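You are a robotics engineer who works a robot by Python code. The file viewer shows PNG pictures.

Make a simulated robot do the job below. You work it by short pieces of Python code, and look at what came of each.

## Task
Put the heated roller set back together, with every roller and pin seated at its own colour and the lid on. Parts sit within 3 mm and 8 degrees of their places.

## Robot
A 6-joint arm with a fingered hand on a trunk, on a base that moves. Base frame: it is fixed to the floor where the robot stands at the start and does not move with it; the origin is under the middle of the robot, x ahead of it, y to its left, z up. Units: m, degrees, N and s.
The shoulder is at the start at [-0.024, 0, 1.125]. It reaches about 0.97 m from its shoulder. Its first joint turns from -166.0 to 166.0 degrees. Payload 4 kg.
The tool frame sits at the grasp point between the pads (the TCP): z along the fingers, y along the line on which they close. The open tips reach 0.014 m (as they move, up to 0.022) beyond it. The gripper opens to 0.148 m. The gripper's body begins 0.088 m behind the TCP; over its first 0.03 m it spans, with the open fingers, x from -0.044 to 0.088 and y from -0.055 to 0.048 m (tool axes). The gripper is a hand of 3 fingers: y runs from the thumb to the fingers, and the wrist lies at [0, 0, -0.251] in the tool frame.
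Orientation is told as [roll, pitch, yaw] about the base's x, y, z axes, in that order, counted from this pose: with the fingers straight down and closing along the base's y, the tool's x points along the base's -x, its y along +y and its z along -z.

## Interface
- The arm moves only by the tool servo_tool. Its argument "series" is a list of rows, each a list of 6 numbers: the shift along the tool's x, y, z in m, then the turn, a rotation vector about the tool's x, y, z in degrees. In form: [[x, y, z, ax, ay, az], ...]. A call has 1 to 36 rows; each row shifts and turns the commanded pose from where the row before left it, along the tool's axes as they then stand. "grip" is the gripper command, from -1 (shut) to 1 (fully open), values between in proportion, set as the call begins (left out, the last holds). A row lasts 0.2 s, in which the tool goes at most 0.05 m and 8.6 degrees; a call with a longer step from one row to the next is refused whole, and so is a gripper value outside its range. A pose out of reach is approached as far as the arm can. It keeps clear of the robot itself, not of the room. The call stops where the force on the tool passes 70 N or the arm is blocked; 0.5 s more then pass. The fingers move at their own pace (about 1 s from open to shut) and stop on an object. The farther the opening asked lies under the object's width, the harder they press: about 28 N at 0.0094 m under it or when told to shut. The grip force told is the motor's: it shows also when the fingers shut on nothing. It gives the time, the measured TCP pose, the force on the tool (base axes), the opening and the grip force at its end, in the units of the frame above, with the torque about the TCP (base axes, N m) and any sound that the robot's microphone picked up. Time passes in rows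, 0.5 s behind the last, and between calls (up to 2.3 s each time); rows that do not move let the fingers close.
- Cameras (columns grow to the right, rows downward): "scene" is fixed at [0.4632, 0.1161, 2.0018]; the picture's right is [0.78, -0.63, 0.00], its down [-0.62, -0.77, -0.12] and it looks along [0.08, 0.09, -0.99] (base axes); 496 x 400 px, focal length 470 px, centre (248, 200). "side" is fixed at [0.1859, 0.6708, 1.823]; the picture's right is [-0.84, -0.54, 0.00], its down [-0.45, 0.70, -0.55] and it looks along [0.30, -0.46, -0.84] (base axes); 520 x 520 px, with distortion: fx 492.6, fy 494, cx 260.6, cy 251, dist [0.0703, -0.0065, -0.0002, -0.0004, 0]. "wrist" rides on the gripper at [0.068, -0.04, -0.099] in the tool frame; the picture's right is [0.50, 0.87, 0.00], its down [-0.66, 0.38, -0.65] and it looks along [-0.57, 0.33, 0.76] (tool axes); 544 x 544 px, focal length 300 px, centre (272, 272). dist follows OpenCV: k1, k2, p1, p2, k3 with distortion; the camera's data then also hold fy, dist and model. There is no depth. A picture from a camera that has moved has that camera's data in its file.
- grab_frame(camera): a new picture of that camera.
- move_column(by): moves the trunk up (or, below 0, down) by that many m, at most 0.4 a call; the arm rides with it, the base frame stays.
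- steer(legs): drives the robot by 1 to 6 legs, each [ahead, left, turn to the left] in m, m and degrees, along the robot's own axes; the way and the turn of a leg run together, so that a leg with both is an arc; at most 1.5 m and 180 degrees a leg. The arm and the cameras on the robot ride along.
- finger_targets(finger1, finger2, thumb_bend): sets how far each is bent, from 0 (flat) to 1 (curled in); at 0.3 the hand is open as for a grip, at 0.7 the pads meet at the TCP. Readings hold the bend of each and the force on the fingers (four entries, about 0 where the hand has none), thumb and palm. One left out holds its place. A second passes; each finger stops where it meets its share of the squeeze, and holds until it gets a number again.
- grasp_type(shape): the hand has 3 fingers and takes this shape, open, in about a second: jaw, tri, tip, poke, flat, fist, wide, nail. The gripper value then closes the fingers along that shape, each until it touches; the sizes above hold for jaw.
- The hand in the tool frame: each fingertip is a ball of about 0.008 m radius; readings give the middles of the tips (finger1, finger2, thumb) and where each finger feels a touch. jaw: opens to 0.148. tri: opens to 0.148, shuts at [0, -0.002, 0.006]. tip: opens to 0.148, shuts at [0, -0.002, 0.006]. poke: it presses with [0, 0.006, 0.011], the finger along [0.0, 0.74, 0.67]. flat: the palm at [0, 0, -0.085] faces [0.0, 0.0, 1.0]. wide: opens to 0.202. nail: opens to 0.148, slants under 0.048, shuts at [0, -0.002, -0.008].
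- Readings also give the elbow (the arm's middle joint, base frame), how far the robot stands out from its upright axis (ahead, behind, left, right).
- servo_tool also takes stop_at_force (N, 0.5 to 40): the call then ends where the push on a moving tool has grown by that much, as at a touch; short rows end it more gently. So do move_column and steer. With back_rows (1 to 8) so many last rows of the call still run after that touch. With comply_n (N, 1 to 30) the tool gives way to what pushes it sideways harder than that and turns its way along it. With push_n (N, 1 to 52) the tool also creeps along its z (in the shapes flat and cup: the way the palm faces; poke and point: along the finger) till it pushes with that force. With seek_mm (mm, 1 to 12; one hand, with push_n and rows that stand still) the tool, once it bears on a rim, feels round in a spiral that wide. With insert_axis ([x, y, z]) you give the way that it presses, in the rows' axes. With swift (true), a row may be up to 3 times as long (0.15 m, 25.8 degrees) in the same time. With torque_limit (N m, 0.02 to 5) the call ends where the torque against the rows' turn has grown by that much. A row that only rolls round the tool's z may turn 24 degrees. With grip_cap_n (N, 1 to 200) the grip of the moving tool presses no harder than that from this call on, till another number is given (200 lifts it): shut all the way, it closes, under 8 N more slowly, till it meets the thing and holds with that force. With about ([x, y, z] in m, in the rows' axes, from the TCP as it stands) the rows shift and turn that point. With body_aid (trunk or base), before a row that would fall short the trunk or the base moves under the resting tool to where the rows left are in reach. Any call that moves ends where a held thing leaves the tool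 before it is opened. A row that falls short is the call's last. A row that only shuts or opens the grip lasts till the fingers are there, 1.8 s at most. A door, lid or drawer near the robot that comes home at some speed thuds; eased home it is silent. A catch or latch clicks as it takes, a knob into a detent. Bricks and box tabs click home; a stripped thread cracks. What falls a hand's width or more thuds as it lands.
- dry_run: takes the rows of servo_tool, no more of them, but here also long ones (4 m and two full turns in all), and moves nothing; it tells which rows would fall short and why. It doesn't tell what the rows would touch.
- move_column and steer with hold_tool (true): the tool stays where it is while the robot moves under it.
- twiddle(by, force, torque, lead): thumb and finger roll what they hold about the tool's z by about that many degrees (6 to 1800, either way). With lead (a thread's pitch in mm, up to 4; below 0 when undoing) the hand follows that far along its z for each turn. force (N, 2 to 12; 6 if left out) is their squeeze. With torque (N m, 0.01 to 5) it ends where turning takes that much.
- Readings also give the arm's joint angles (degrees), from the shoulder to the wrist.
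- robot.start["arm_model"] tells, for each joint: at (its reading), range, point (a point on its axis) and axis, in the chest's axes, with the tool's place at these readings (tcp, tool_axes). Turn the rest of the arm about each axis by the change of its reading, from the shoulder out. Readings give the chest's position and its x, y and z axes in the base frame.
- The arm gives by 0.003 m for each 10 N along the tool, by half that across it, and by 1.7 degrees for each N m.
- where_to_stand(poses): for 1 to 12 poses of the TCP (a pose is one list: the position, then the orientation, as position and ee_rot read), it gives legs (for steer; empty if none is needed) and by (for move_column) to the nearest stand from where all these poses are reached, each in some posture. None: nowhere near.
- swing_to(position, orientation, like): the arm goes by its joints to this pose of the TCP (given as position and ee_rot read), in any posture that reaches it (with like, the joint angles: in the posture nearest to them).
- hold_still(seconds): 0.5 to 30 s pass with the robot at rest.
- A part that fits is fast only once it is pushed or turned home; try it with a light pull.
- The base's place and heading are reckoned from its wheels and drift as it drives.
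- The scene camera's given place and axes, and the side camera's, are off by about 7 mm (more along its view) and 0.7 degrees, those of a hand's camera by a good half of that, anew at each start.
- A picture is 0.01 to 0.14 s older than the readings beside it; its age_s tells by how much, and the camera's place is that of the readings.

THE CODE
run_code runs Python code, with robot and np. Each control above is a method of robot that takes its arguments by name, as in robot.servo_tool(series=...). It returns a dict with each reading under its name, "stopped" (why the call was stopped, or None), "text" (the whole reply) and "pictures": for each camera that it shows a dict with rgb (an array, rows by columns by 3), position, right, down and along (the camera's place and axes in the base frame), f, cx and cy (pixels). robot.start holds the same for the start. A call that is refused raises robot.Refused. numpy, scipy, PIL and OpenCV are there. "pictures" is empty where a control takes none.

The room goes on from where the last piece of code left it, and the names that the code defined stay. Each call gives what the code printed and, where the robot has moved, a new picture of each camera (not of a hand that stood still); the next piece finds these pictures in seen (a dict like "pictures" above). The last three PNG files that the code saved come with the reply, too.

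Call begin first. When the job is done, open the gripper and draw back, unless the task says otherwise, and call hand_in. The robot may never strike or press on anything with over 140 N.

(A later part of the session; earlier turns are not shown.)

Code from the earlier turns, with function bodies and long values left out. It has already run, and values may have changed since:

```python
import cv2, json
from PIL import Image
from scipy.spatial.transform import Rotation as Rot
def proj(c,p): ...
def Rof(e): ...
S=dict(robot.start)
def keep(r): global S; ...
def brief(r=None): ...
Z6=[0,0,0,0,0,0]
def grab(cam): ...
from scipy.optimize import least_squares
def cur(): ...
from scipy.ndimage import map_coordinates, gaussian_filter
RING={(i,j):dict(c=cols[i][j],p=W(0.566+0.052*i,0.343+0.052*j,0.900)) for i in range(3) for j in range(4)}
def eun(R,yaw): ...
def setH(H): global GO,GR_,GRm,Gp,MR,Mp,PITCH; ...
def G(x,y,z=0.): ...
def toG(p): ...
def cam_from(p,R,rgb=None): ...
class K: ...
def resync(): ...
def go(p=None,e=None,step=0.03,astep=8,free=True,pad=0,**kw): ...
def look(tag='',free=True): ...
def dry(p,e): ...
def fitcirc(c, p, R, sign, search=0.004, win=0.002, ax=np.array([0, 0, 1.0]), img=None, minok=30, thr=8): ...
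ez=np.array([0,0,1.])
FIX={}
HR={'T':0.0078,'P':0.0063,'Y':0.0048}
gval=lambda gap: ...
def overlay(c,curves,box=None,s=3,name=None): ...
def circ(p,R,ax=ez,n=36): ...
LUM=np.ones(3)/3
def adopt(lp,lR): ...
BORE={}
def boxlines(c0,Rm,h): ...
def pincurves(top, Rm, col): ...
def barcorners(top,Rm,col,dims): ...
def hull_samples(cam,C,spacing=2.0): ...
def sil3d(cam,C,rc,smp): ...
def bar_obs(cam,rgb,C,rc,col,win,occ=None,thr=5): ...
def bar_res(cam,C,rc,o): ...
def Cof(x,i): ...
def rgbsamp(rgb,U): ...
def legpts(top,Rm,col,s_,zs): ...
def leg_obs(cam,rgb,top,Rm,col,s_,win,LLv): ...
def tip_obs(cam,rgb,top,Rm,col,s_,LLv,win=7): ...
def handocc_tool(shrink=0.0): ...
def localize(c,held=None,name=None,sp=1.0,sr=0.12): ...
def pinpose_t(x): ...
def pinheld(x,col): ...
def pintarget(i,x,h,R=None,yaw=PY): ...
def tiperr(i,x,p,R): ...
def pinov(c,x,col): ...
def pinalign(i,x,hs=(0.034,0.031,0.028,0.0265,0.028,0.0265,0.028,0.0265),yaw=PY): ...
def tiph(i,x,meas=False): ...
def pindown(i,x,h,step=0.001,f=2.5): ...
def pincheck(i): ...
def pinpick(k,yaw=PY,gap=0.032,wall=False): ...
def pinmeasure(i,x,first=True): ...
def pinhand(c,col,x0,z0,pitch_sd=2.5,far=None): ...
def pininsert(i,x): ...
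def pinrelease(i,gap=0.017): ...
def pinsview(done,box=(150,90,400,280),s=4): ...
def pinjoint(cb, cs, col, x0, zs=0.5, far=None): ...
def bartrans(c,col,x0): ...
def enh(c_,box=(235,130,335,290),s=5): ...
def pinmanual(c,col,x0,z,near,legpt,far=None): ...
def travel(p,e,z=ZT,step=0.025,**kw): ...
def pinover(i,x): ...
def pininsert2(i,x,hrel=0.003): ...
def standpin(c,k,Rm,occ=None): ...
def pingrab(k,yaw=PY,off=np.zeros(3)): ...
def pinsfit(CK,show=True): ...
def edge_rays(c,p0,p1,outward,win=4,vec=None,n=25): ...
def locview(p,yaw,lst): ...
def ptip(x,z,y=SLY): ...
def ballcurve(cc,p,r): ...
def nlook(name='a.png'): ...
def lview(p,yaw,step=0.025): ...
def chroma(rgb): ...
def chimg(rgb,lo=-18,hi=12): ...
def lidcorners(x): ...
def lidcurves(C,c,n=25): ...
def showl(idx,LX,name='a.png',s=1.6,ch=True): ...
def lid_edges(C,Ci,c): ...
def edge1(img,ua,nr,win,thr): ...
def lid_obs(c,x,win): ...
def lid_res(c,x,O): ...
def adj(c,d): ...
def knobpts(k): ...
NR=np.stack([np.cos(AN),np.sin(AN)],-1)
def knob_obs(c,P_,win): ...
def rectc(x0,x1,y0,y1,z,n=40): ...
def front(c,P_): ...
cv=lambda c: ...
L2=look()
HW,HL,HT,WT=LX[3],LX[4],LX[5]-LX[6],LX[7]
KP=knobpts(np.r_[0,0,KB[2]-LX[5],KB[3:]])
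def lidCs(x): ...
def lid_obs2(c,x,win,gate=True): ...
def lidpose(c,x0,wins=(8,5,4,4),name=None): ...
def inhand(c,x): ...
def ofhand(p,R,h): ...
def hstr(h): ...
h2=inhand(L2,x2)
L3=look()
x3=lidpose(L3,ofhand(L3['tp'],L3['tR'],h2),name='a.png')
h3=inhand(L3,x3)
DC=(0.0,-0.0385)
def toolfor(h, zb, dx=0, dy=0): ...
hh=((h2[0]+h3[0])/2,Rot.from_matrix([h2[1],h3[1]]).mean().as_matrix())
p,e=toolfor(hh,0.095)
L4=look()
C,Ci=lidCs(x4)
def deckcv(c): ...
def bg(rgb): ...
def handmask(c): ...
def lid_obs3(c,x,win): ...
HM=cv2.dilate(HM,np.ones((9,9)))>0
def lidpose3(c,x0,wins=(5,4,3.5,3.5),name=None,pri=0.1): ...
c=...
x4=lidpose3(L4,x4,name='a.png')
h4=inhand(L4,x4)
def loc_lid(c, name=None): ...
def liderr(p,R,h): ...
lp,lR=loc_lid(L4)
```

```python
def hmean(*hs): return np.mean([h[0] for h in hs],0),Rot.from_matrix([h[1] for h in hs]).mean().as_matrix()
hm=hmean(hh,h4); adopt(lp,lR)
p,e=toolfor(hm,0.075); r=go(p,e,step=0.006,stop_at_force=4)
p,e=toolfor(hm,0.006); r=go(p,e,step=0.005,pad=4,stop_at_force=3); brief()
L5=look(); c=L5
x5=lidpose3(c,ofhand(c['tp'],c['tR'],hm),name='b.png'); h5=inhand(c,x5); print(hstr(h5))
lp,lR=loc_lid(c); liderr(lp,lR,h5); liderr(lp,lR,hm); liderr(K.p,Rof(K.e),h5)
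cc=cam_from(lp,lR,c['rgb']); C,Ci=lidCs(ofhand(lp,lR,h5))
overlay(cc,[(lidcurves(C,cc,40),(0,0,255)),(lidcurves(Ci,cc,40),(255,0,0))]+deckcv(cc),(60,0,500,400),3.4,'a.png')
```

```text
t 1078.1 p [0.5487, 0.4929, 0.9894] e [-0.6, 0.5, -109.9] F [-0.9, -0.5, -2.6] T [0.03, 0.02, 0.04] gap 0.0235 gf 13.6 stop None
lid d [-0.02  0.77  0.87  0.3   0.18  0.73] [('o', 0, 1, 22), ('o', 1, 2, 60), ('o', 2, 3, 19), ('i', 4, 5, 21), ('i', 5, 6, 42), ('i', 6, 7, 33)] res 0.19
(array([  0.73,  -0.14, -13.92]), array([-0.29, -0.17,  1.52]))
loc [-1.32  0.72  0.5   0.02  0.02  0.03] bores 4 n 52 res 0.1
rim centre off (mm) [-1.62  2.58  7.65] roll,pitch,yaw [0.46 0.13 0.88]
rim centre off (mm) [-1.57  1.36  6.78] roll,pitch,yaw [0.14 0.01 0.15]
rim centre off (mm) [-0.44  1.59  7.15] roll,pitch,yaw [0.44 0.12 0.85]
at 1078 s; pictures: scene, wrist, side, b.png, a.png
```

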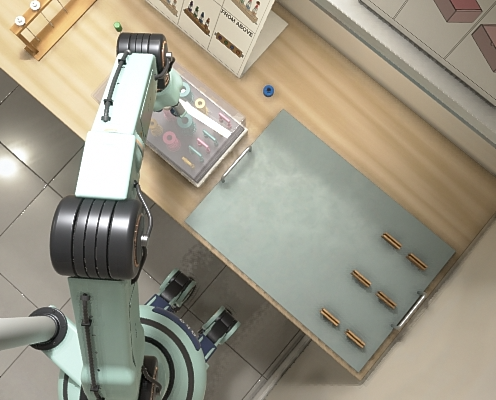

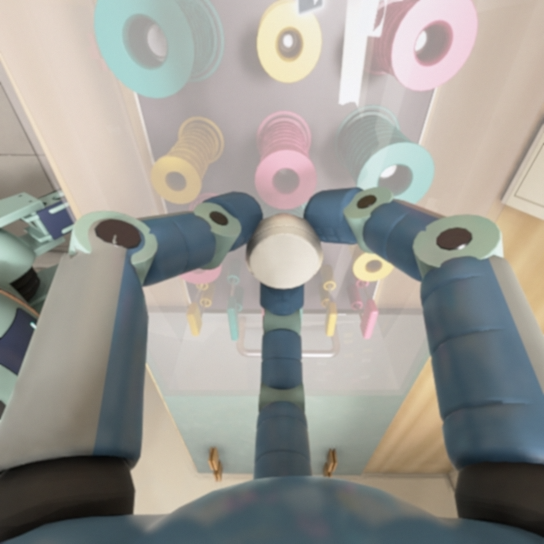

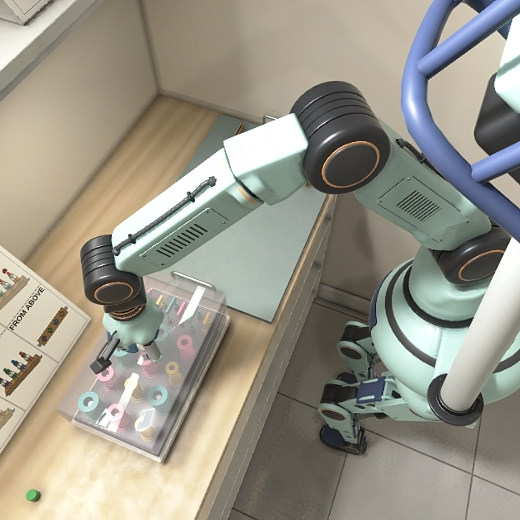

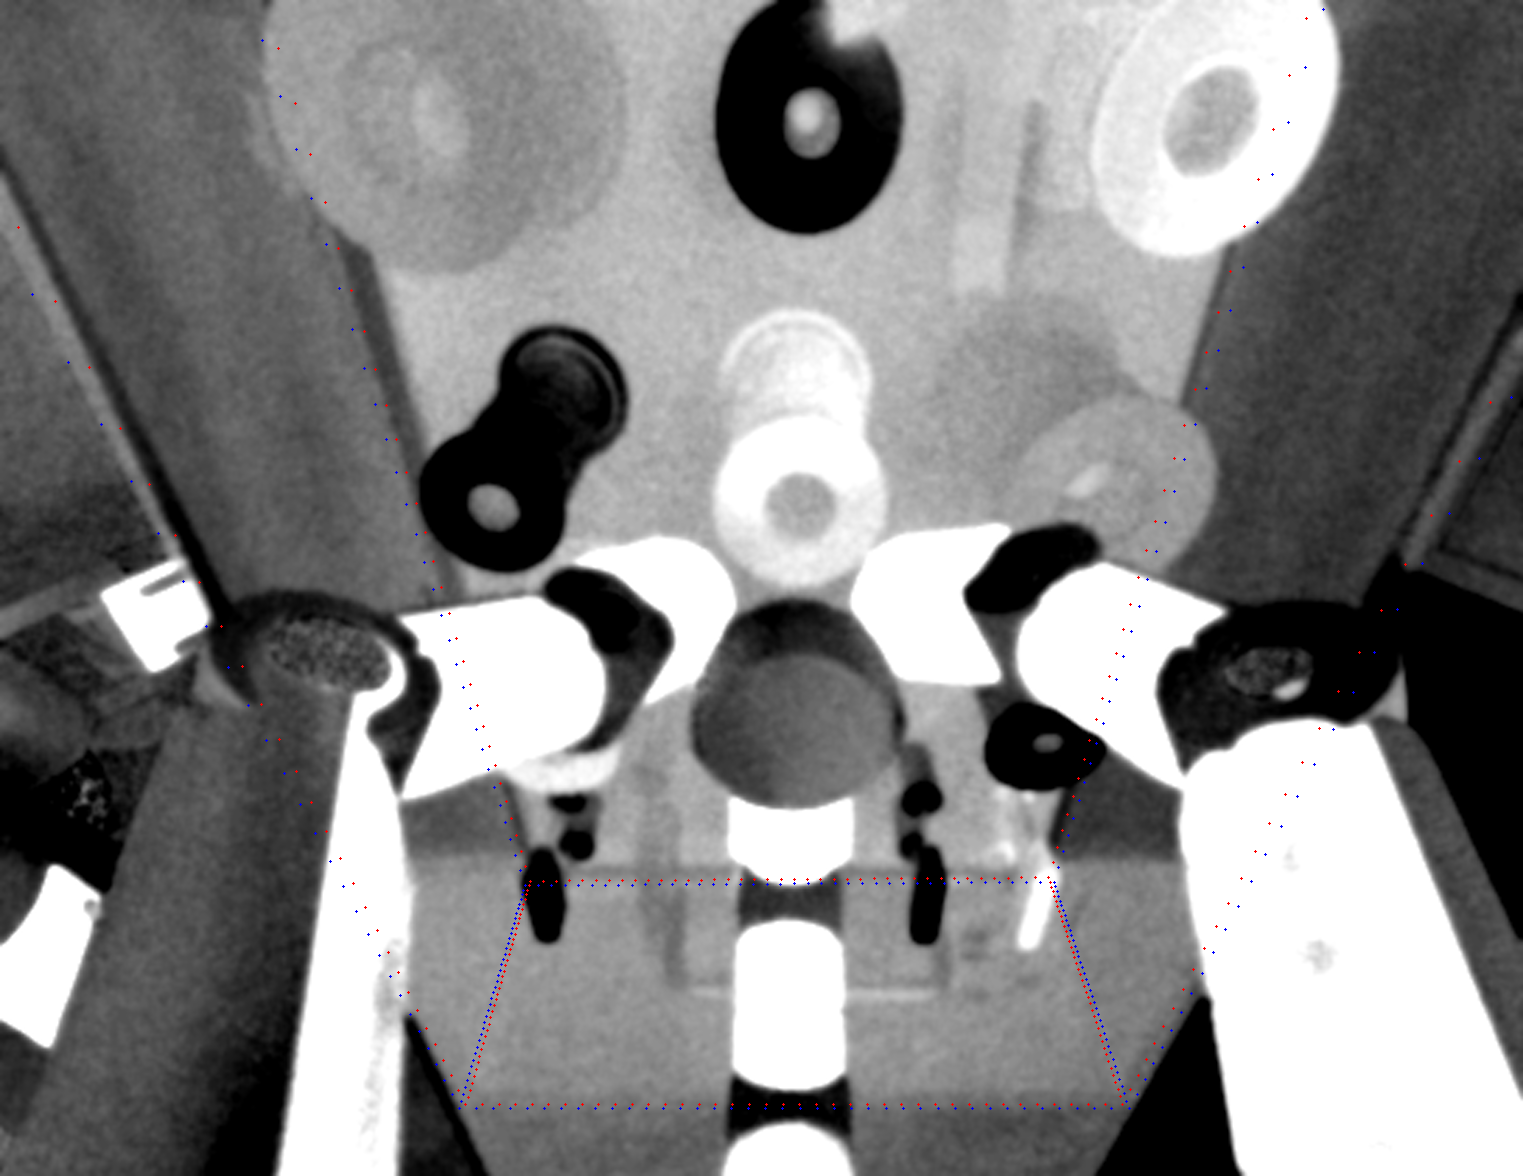

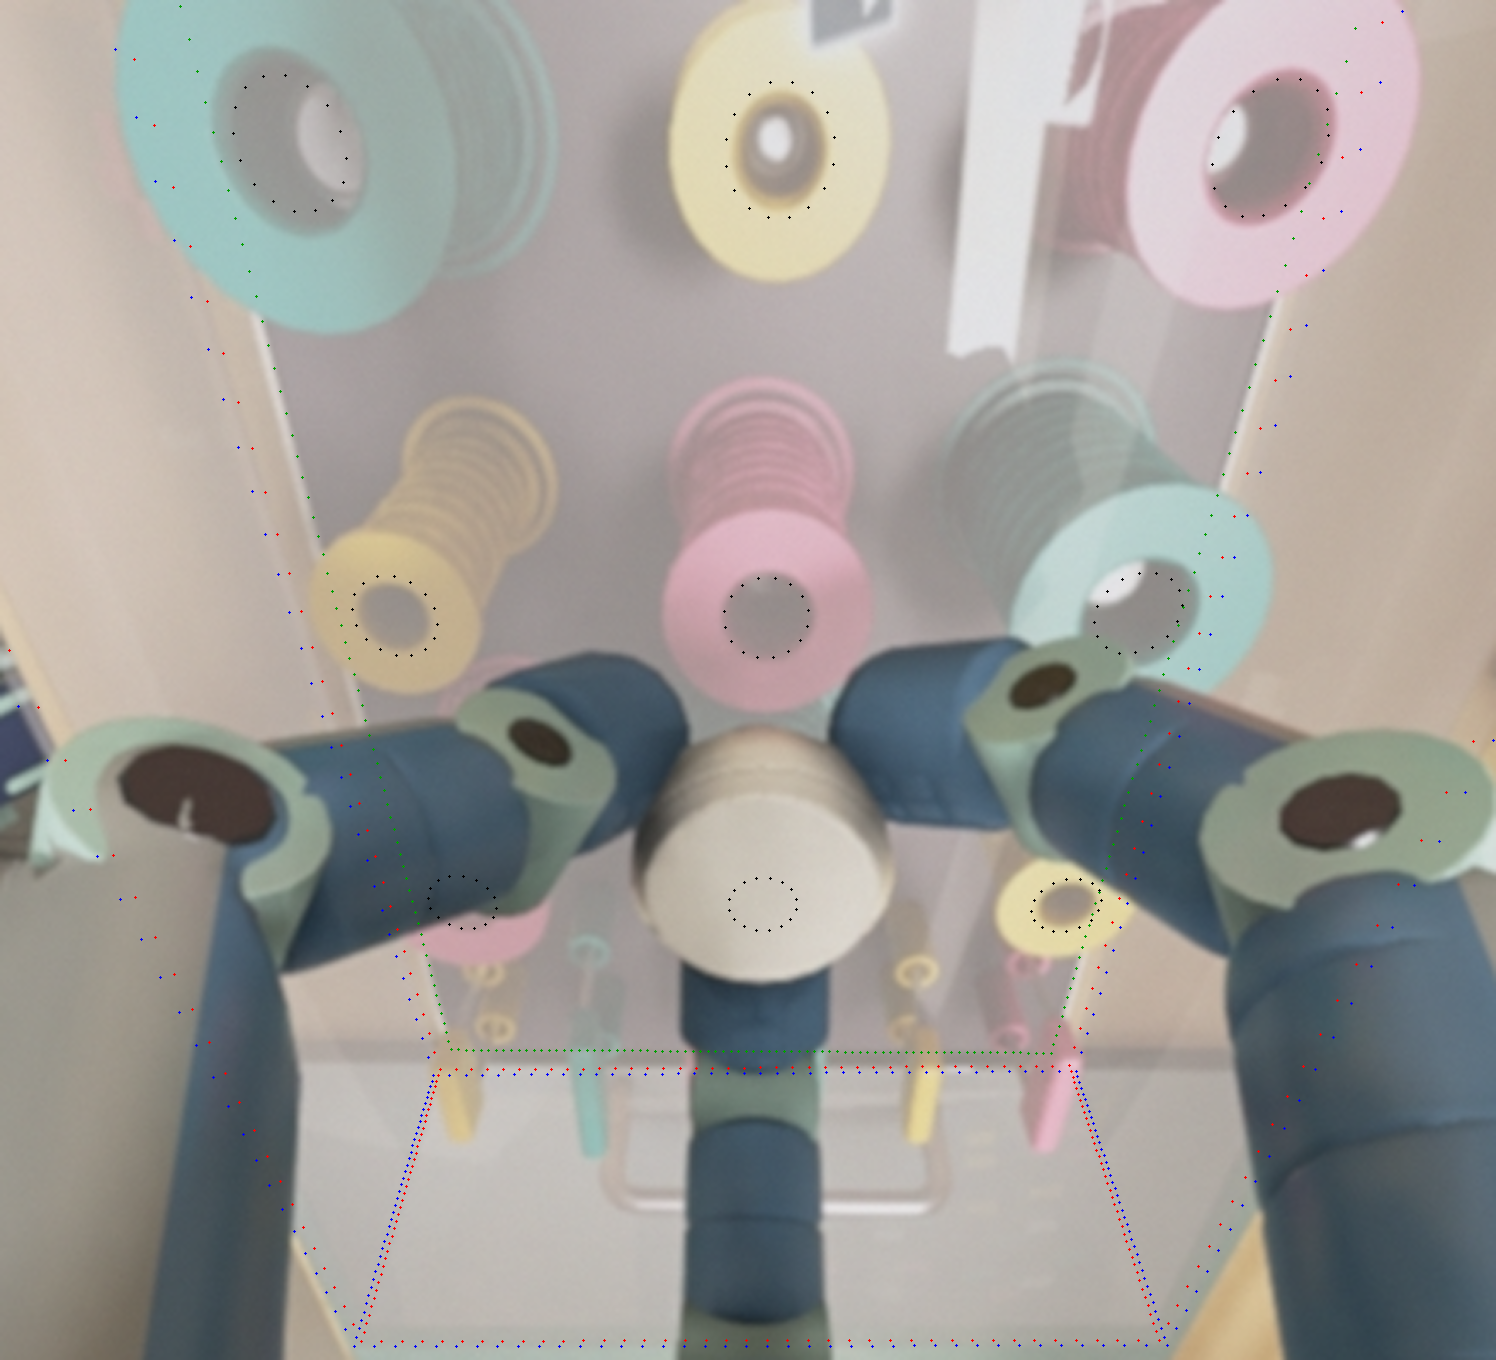

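```python
adopt((lp+K.p)/2*0+lp,lR)
hm=hmean(h5,h5,h4)
p,e=toolfor(hm,0.005); print((p-K.p)*1000,e-K.e); r=go(p,e,step=0.0008,astep=0.2,pad=5); brief()
L6=look(); c=L6
x6=lidpose3(c,ofhand(c['tp'],c['tR'],hm)); h6=inhand(c,x6); print(hstr(h6))
lp,lR=loc_lid(c); liderr(lp,lR,h6); liderr(K.p,Rof(K.e),h6)
cc=cam_from(lp,lR,c['rgb']); C,Ci=lidCs(ofhand(lp,lR,h6))
ims=[]
for nm,box in (('scene',(90,40,270,200)),('side',(40,265,250,475))):
    f=dict(FIX[nm]); f['rgb']=grab(nm)['rgb']
    im=overlay(f,[(lidcurves(C,f,14),(0,0,255)),(rectc(-0.0865,0.0865,-0.184,0.107,0,14),(0,160,0))],box,7)
    Image.fromarray(im).save(nm+'_z.png')
g=cv2.createCLAHE(4,(4,4)).apply(c['rgb'][...,2]); c2=dict(cc); c2['rgb']=np.repeat(g[...,None],3,-1)
overlay(c2,[(lidcurves(Ci,cc,30),(255,0,0))],(0,0,544,420),2.8,'a.png')
```

```text
[ 1.76221295 -1.36034768 -2.56371307] [ 0.29752942 -0.1989671  -0.65049281]
t 1080.8 p [0.5499, 0.4913, 0.9861] e [-0.2, 0.4, -110.4] F [0.3, 0.4, -2.1] T [-0.04, -0.03, 0.02] gap 0.0234 gf 13.9 stop None
lid d [-0.11  0.1   0.24  0.15  0.02 -0.23] [('o', 0, 1, 23), ('o', 1, 2, 63), ('o', 2, 3, 6), ('i', 4, 5, 22), ('i', 5, 6, 38), ('i', 6, 7, 32)] res 0.31
(array([  0.57,  -0.2 , -13.77]), array([-0.28, -0.15,  1.07]))
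loc [ 0.4  -0.69 -0.15  0.   -0.05  0.02] bores 3 n 47 res 0.25
rim centre off (mm) [ 0.44 -0.93  4.95] roll,pitch,yaw [ 0.15 -0.11 -0.15]
rim centre off (mm) [ 0.09 -0.16  5.1 ] roll,pitch,yaw [ 0.16 -0.06 -0.17]
at 1081 s; pictures: scene, wrist, side, scene_z.png, side_z.png, a.png
```

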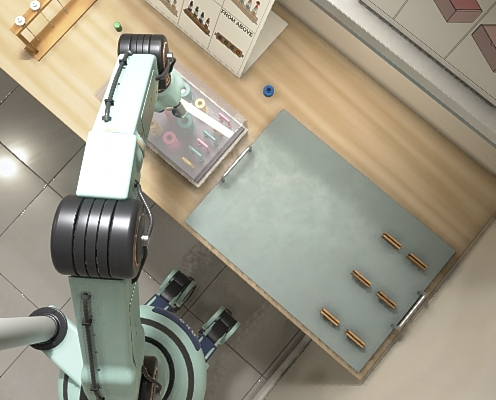

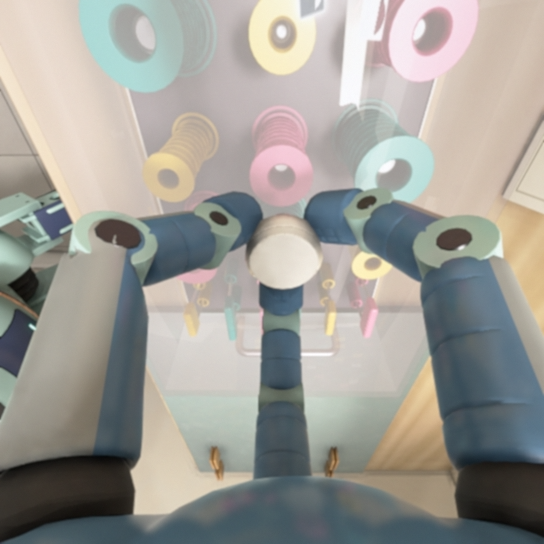

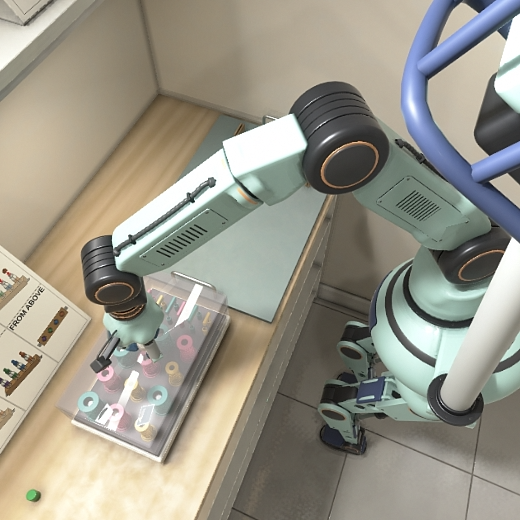

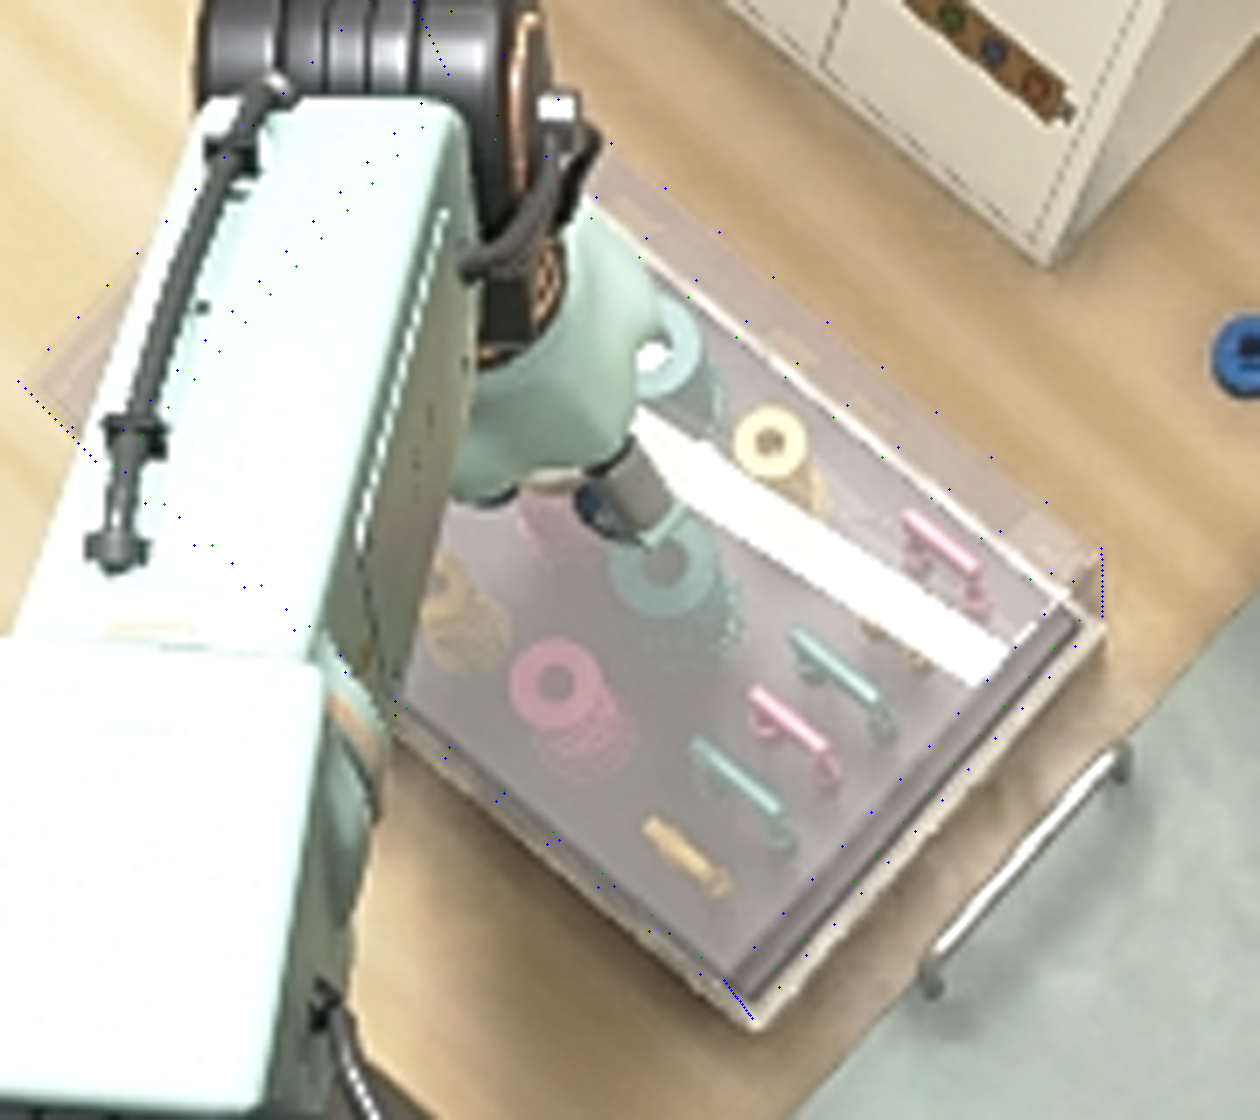

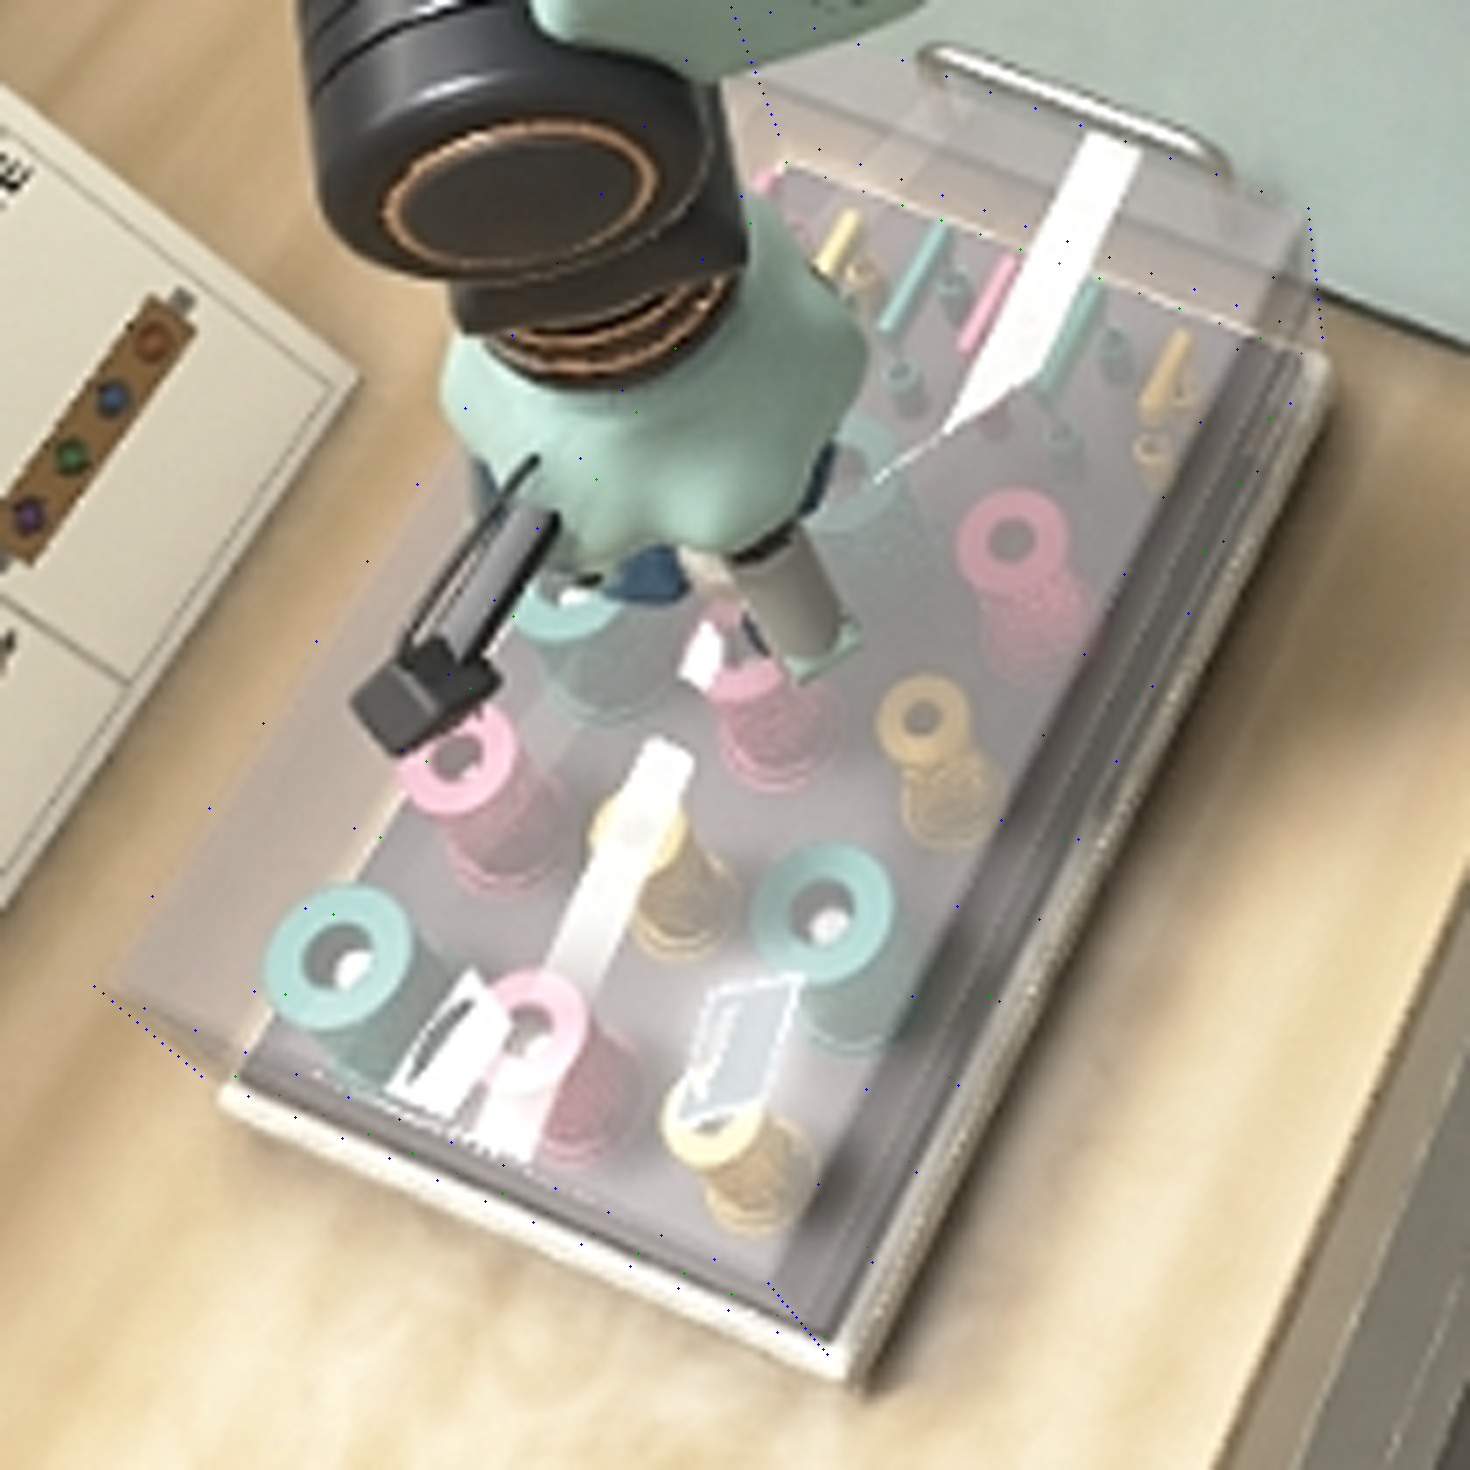

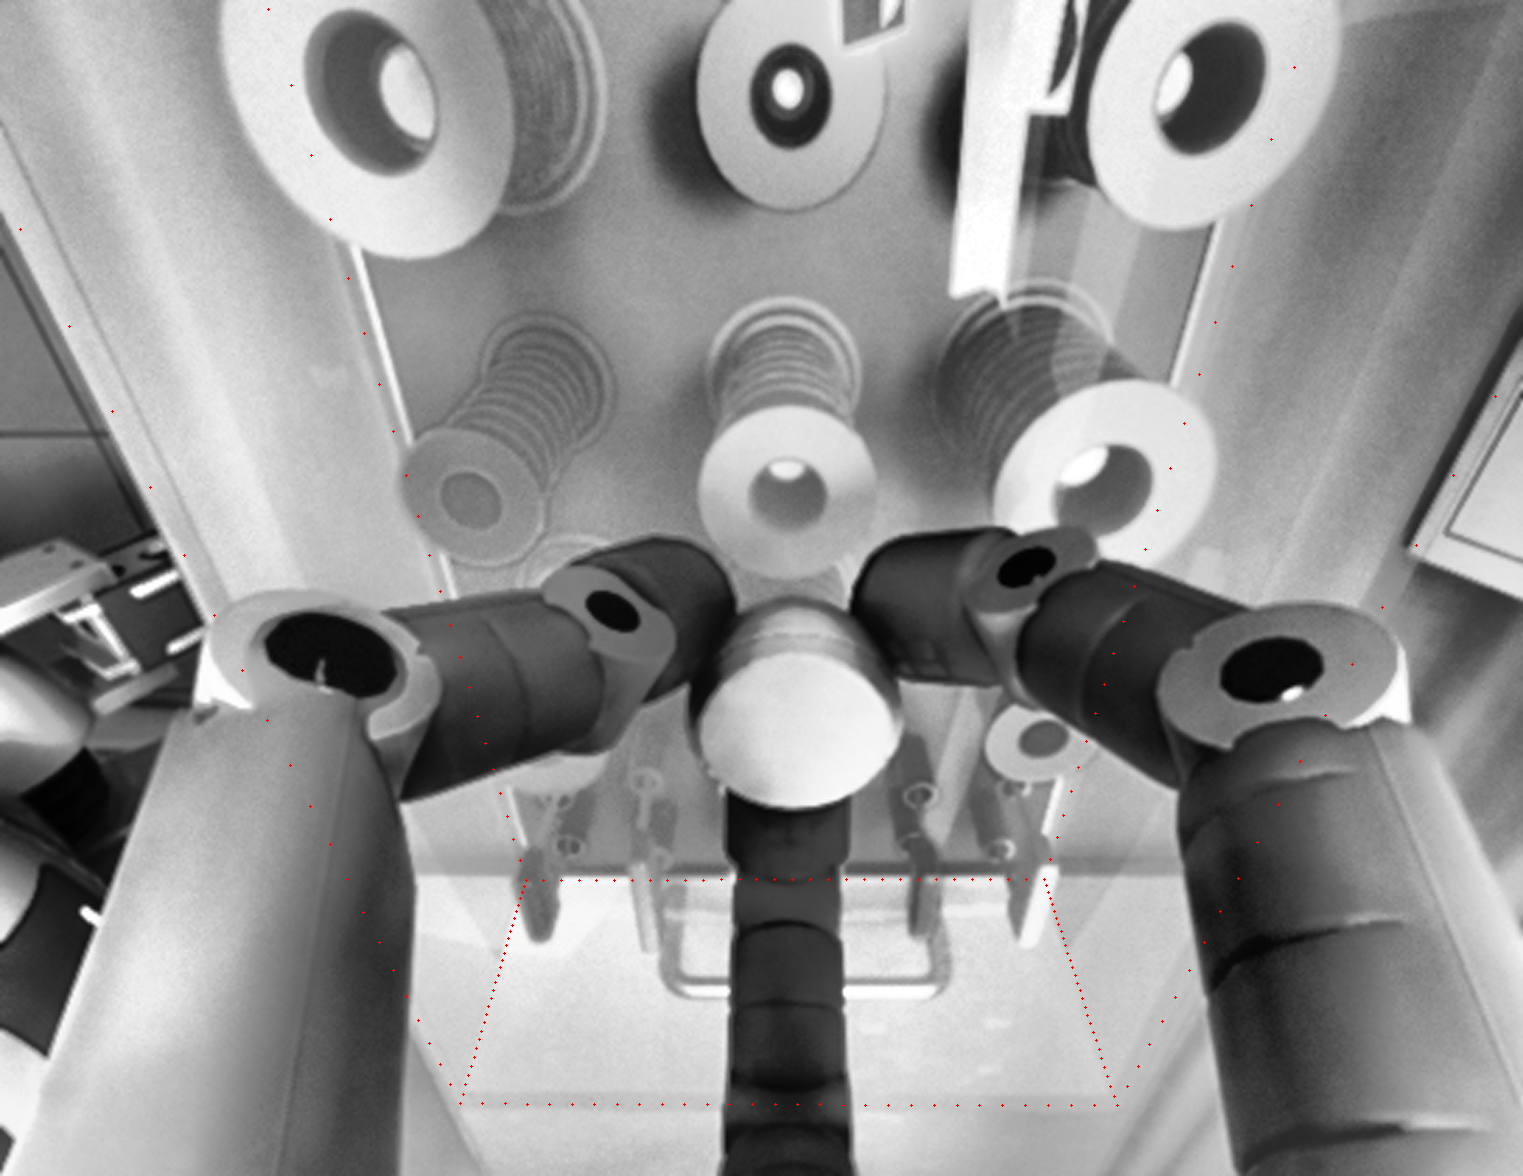

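```python
hm=hmean(h5,h6,h6)
def fmean(t=1.0):
    r=keep(robot.hold_still(seconds=t)); return np.array(r['wrist_force']),np.array(r['torque'])
print('free',fmean(1.5))
p0=K.p+GR_@np.array([-0.0002,0.0005,0])
for dz in (0.005,0.008,0.011,0.0135,0.0155):
    r=go(p0-ez*dz,K.e,step=0.001,free=False,pad=1,stop_at_force=3)
    F,T=fmean(1.0); print(dz,'z',S['position'],'F',F,'T',T,r['stopped'],[l for l in r['text'].split('\n') if 'sound' in l or 'heard' in l])
    if r['stopped'] or F[2]>-0.6: break
L7=look(free=False) if False else look(); c=L7
x7=lidpose3(c,ofhand(c['tp'],c['tR'],hm)); h7=inhand(c,x7); print(hstr(h7))
lp,lR=loc_lid(c); liderr(lp,lR,h7); liderr(K.p,Rof(K.e),h7);
```

```text
free (array([ 0.1,  0.2, -2.2]), array([-0.03,  0.  ,  0.02]))
0.005 z [0.5507, 0.4917, 0.9806] F [ 0.2  0.3 -2.3] T [ 0.    0.02 -0.01] None []
0.008 z [0.5498, 0.4922, 0.9782] F [-0.4 -0.1 -3.1] T [-0.04  0.01  0.01] None []
0.011 z [0.5494, 0.4906, 0.9756] F [ 0.  -0.6 -2.3] T [0.01 0.02 0.01] None []
0.0135 z [0.5504, 0.4921, 0.9739] F [ 0.8 -0.5 -1.6] T [-0.03 -0.01  0.02] None []
STOP stopped in row 6: the force on the tool changed by as much as was asked; the commanded pose now lies on the row's line, as far along as the tool got
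0.0155 z [0.55, 0.4918, 0.9736] F [ 0.5  0.9 -2.3] T [0.03 0.04 0.02] stopped in row 6: the force on the tool changed by as much as was asked; the commanded pose now lies on the row's line, as far along as the tool got []
lid d [-0.06 -0.52 -0.39 -0.23 -0.14 -0.71] [('o', 0, 1, 24), ('o', 1, 2, 62), ('o', 2, 3, 17), ('i', 4, 5, 16), ('i', 5, 6, 34), ('i', 6, 7, 7)] res 0.29
(array([  0.48,  -0.69, -14.2 ]), array([-0.53, -0.26,  0.51]))
loc [0.11 0.28 0.25 0.   0.01 0.  ] bores 2 n 34 res 0.06
rim centre off (mm) [ 0.31 -0.58 -9.11] roll,pitch,yaw [-0.01 -0.25 -0.62]
rim centre off (mm) [ 0.16 -0.84 -9.37] roll,pitch,yaw [-0.01 -0.25 -0.62]
at 1096 s; pictures: scene, wrist, side
```

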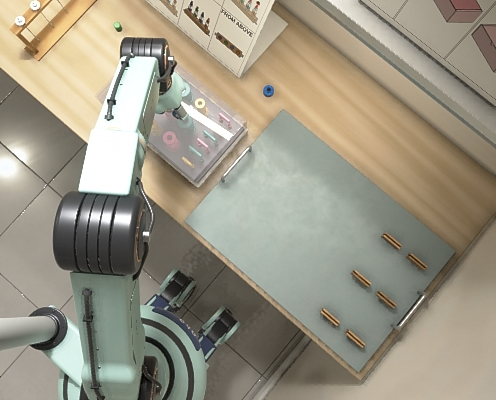

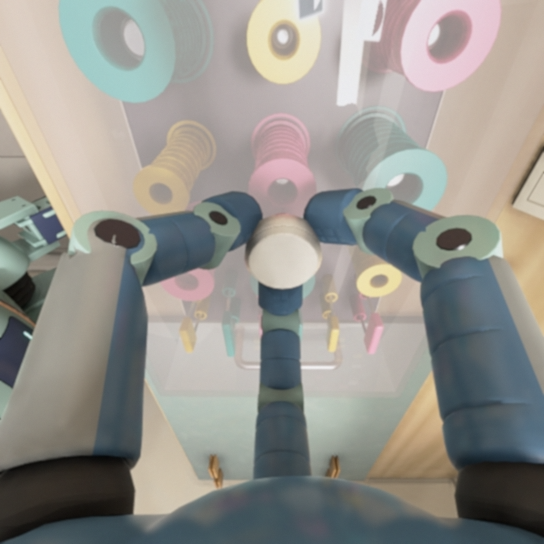

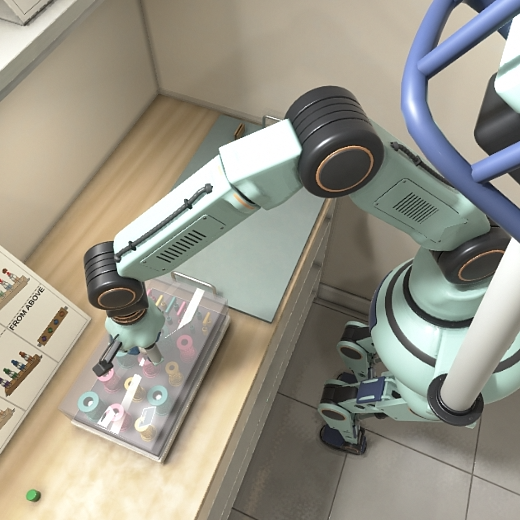

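```python
for pn in (4,12):
    r=keep(robot.servo_tool(series=[Z6]*12,push_n=pn)); brief(); print([l for l in r['text'].split('\n') if any(w in l for w in ('sound','heard','click','went','finger forces','touch'))])
print(S['text'][:1500])
```

```text
t 1099.0 p [0.5501, 0.4918, 0.9734] e [-0.4, 0.4, -110.4] F [0.5, 0.8, 0.2] T [0.02, 0.09, -0.02] gap 0.0239 gf 14.6 stop None
['finger forces: [14.3, 14.2, 0.0, 0.0, 15.7, 0.0]', 'touch: [[0.012, 0.0078, 0.0046], [-0.013, 0.0084, 0.0037], [-0.0008, -0.016, 0.0069]]']
t 1101.6 p [0.5494, 0.492, 0.9715] e [-0.4, 0.5, -110.4] F [0.3, 0.0, 9.2] T [0.02, 0.11, -0.03] gap 0.0238 gf 14.5 stop None
['finger forces: [16.7, 16.6, 0.0, 0.0, 20.2, 0.0]', 'touch: [[0.0116, 0.0081, 0.0059], [-0.0132, 0.0079, 0.0055], [-0.001, -0.0164, 0.0075]]']
time_s: 1101.6
position: [0.5494, 0.492, 0.9715]
ee_rot: [-0.4, 0.5, -110.4]
wrist_force: [0.3, 0.0, 9.2]
mean force: [-0.15, -0.02, 8.63]
torque: [0.02, 0.11, -0.03]
finger_gap: 0.0238
grip_force: 14.5
shape: jaw
bend: [0.65, 0.65, 0.64]
finger forces: [16.7, 16.6, 0.0, 0.0, 20.2, 0.0]
fingertips: [[0.0161, 0.0087, 0.0045], [-0.0152, 0.0089, 0.0051], [0.0, -0.0176, 0.0052]]
touch: [[0.0116, 0.0081, 0.0059], [-0.0132, 0.0079, 0.0055], [-0.001, -0.0164, 0.0075]]
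joint angles: [-36.3, 32.8, 0.0, 86.7, -4.8, 54.2, 69.8]
elbow: [0.3521, 0.2623, 1.3933]
joints allow a turn about the tool's z of: [100.0, -240.0]
trunk travel left (down, up): [-0.275, 0.042]
robot x, y, heading: [0.1739, 0.0887, 10.7]
stands out: [0.498, 0.278, 0.438, 0.26]
chest position: [0.1259, 0.0764, 1.1298]
chest axes: [[0.9746, 0.1812, -0.1318], [-0.1828, 0.9832, 0.0004], [0.1296, 0.0237, 0.9913]]
stops so far: 1
at 1102 s; pictures: scene, wrist, side
```

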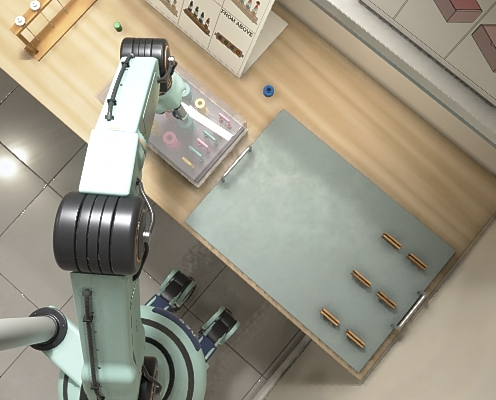

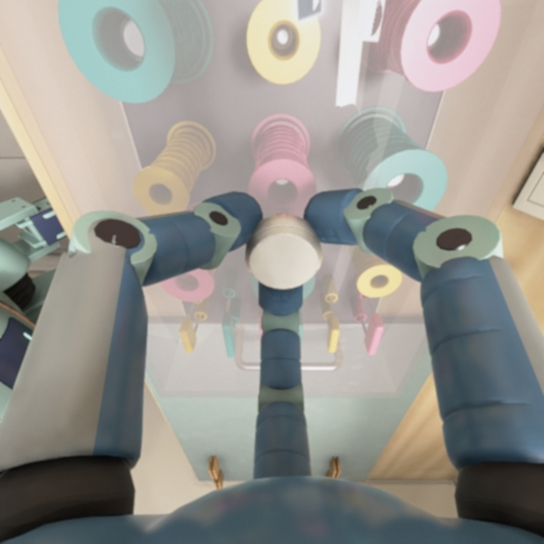

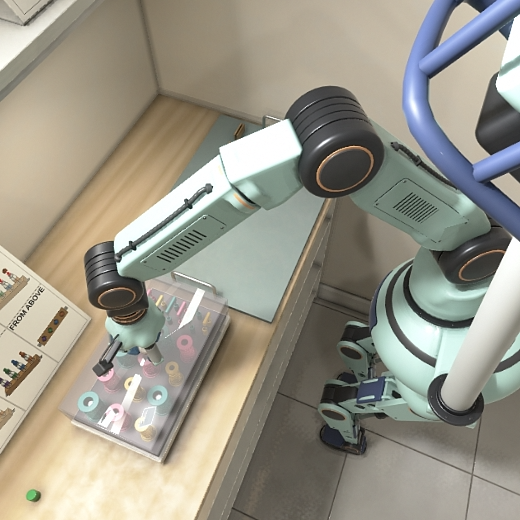

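```python
resync()
L8=look(); c=L8
x8=lidpose3(c,ofhand(c['tp'],c['tR'],h7)); h8=inhand(c,x8); print(hstr(h8)); lp,lR=loc_lid(c); liderr(lp,lR,h8)
for i in range(8):
    r=keep(robot.servo_tool(series=[[0,0,-0.0005,0,0,0]]*2+[Z6]*3)); m=[l for l in r['text'].split('\n') if l.startswith('mean force')]; print(r['position'],m,r['wrist_force'])
    Fz=eval(m[0].split(':')[1])[2] if m else r['wrist_force'][2]
    if Fz<1.2: break
for g in (0.029,0.036,0.046):
    r=keep(robot.servo_tool(series=[Z6]*3,grip=gval(g))); brief()
resync()
r=go(K.p+ez*0.004,K.e,step=0.002,free=False,grip=gval(0.05),pad=2)
r=go(K.p+ez*0.045,K.e,step=0.006,pad=2); brief()
```

```text
lid d [ 0.22  0.07  0.23 -0.26  0.19 -0.02] [('o', 0, 1, 24), ('o', 1, 2, 56), ('o', 2, 3, 17), ('i', 4, 5, 17), ('i', 5, 6, 27), ('i', 6, 7, 7)] res 0.24
(array([  0.71,  -0.66, -13.98]), array([-0.75, -0.02,  0.48]))
loc [ 0.51 -0.05  0.79  0.01 -0.02 -0.02] bores 2 n 33 res 0.07
rim centre off (mm) [ 0.21 -0.64 -9.22] roll,pitch,yaw [-0.12  0.05 -0.65]
[0.5493, 0.492, 0.9715] ['mean force: [0.7, -0.6, 9.17]'] [0.9, -0.5, 8.8]
[0.5493, 0.492, 0.9715] ['mean force: [0.1, -0.09, 6.71]'] [0.6, 0.5, 6.7]
[0.5494, 0.492, 0.9715] ['mean force: [0.02, 0.01, 4.35]'] [1.1, -0.4, 4.3]
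[0.549, 0.4923, 0.9715] ['mean force: [1.32, -1.2, 2.62]'] [1.5, -0.3, 2.1]
[0.5492, 0.4924, 0.9716] ['mean force: [0.25, 0.01, -1.99]'] [-0.5, -0.5, -0.9]
t 1109.0 p [0.5493, 0.4924, 0.9715] e [-0.2, 0.5, -110.4] F [0.6, -1.0, 2.1] T [0.01, -0.01, 0.04] gap 0.029 gf 0.0 stop None
t 1110.3 p [0.5492, 0.4922, 0.9718] e [-0.2, 0.5, -110.4] F [0.8, -0.6, 1.2] T [0.02, 0.02, -0.01] gap 0.0384 gf 7.2 stop None
t 1112.0 p [0.5491, 0.4915, 0.9735] e [-0.2, 0.5, -110.4] F [0.4, -0.9, 3.7] T [0.02, 0.04, 0.03] gap 0.0429 gf 0.1 stop None
t 1116.7 p [0.5498, 0.4913, 1.0208] e [-0.2, 0.4, -110.4] F [-0.7, -0.8, 0.3] T [0.01, 0.01, -0.04] gap 0.0504 gf 0.1 stop None
at 1117 s; pictures: scene, wrist, side
```

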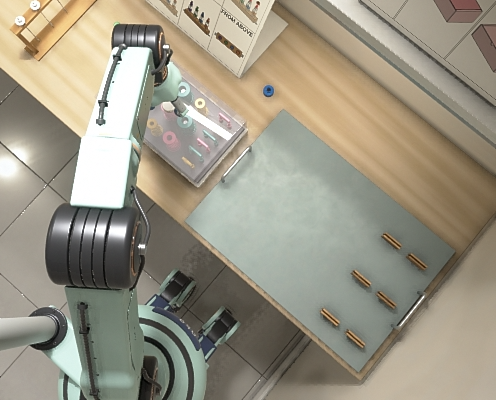

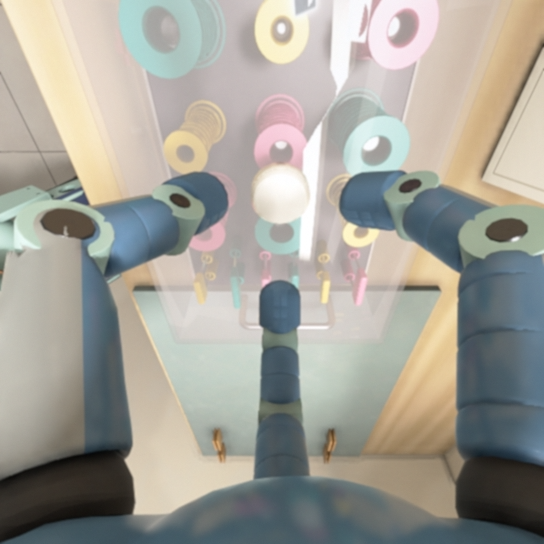

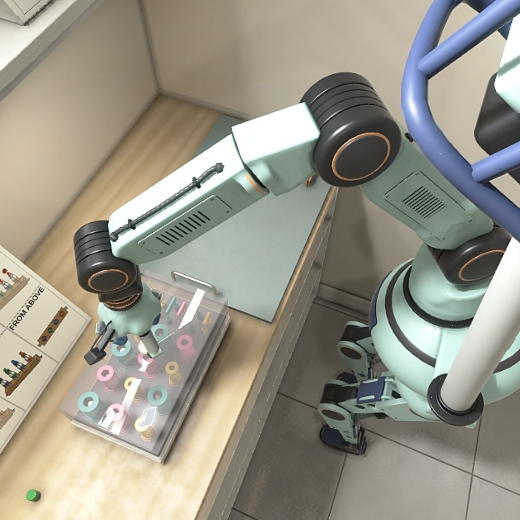

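```python
r=go(K.p+ez*0.02,K.e,step=0.01); r=keep(robot.servo_tool(series=[Z6]*5,grip=1.0))
FV=[]
def fview(p,yaw):
    r=go(p,yaw,step=0.02,astep=8,pad=2)
    if r['stopped']: raise Exception('stop')
    c=look(); FV.append(c); return c
fview(G(0,-0.02,0.14),-109.3)
fview(G(0,0.125,0.13),-109.3)
fview(G(-0.10,0.02,0.13),-19.3)
fview(G(-0.10,-0.11,0.13),-19.3)
fview(G(-0.02,-0.04,0.14),-19.3)
fview(G(0,-0.06,0.14),70.7)
fview(G(0,-0.20,0.13),70.7)
xN=(G(*DC,HT-0.0095),GR_.copy()); C,Ci=lidCs(xN)
ims=[overlay(c,[(lidcurves(C,c,20),(0,0,255))],(40,0,504,380),1.9) for c in FV]
Image.fromarray(np.vstack([np.hstack([ims[1],ims[6]]),np.hstack([ims[2],ims[3]])])).save('a.png')
```

```text
at 1139 s; pictures: scene, wrist, side, a.png
```

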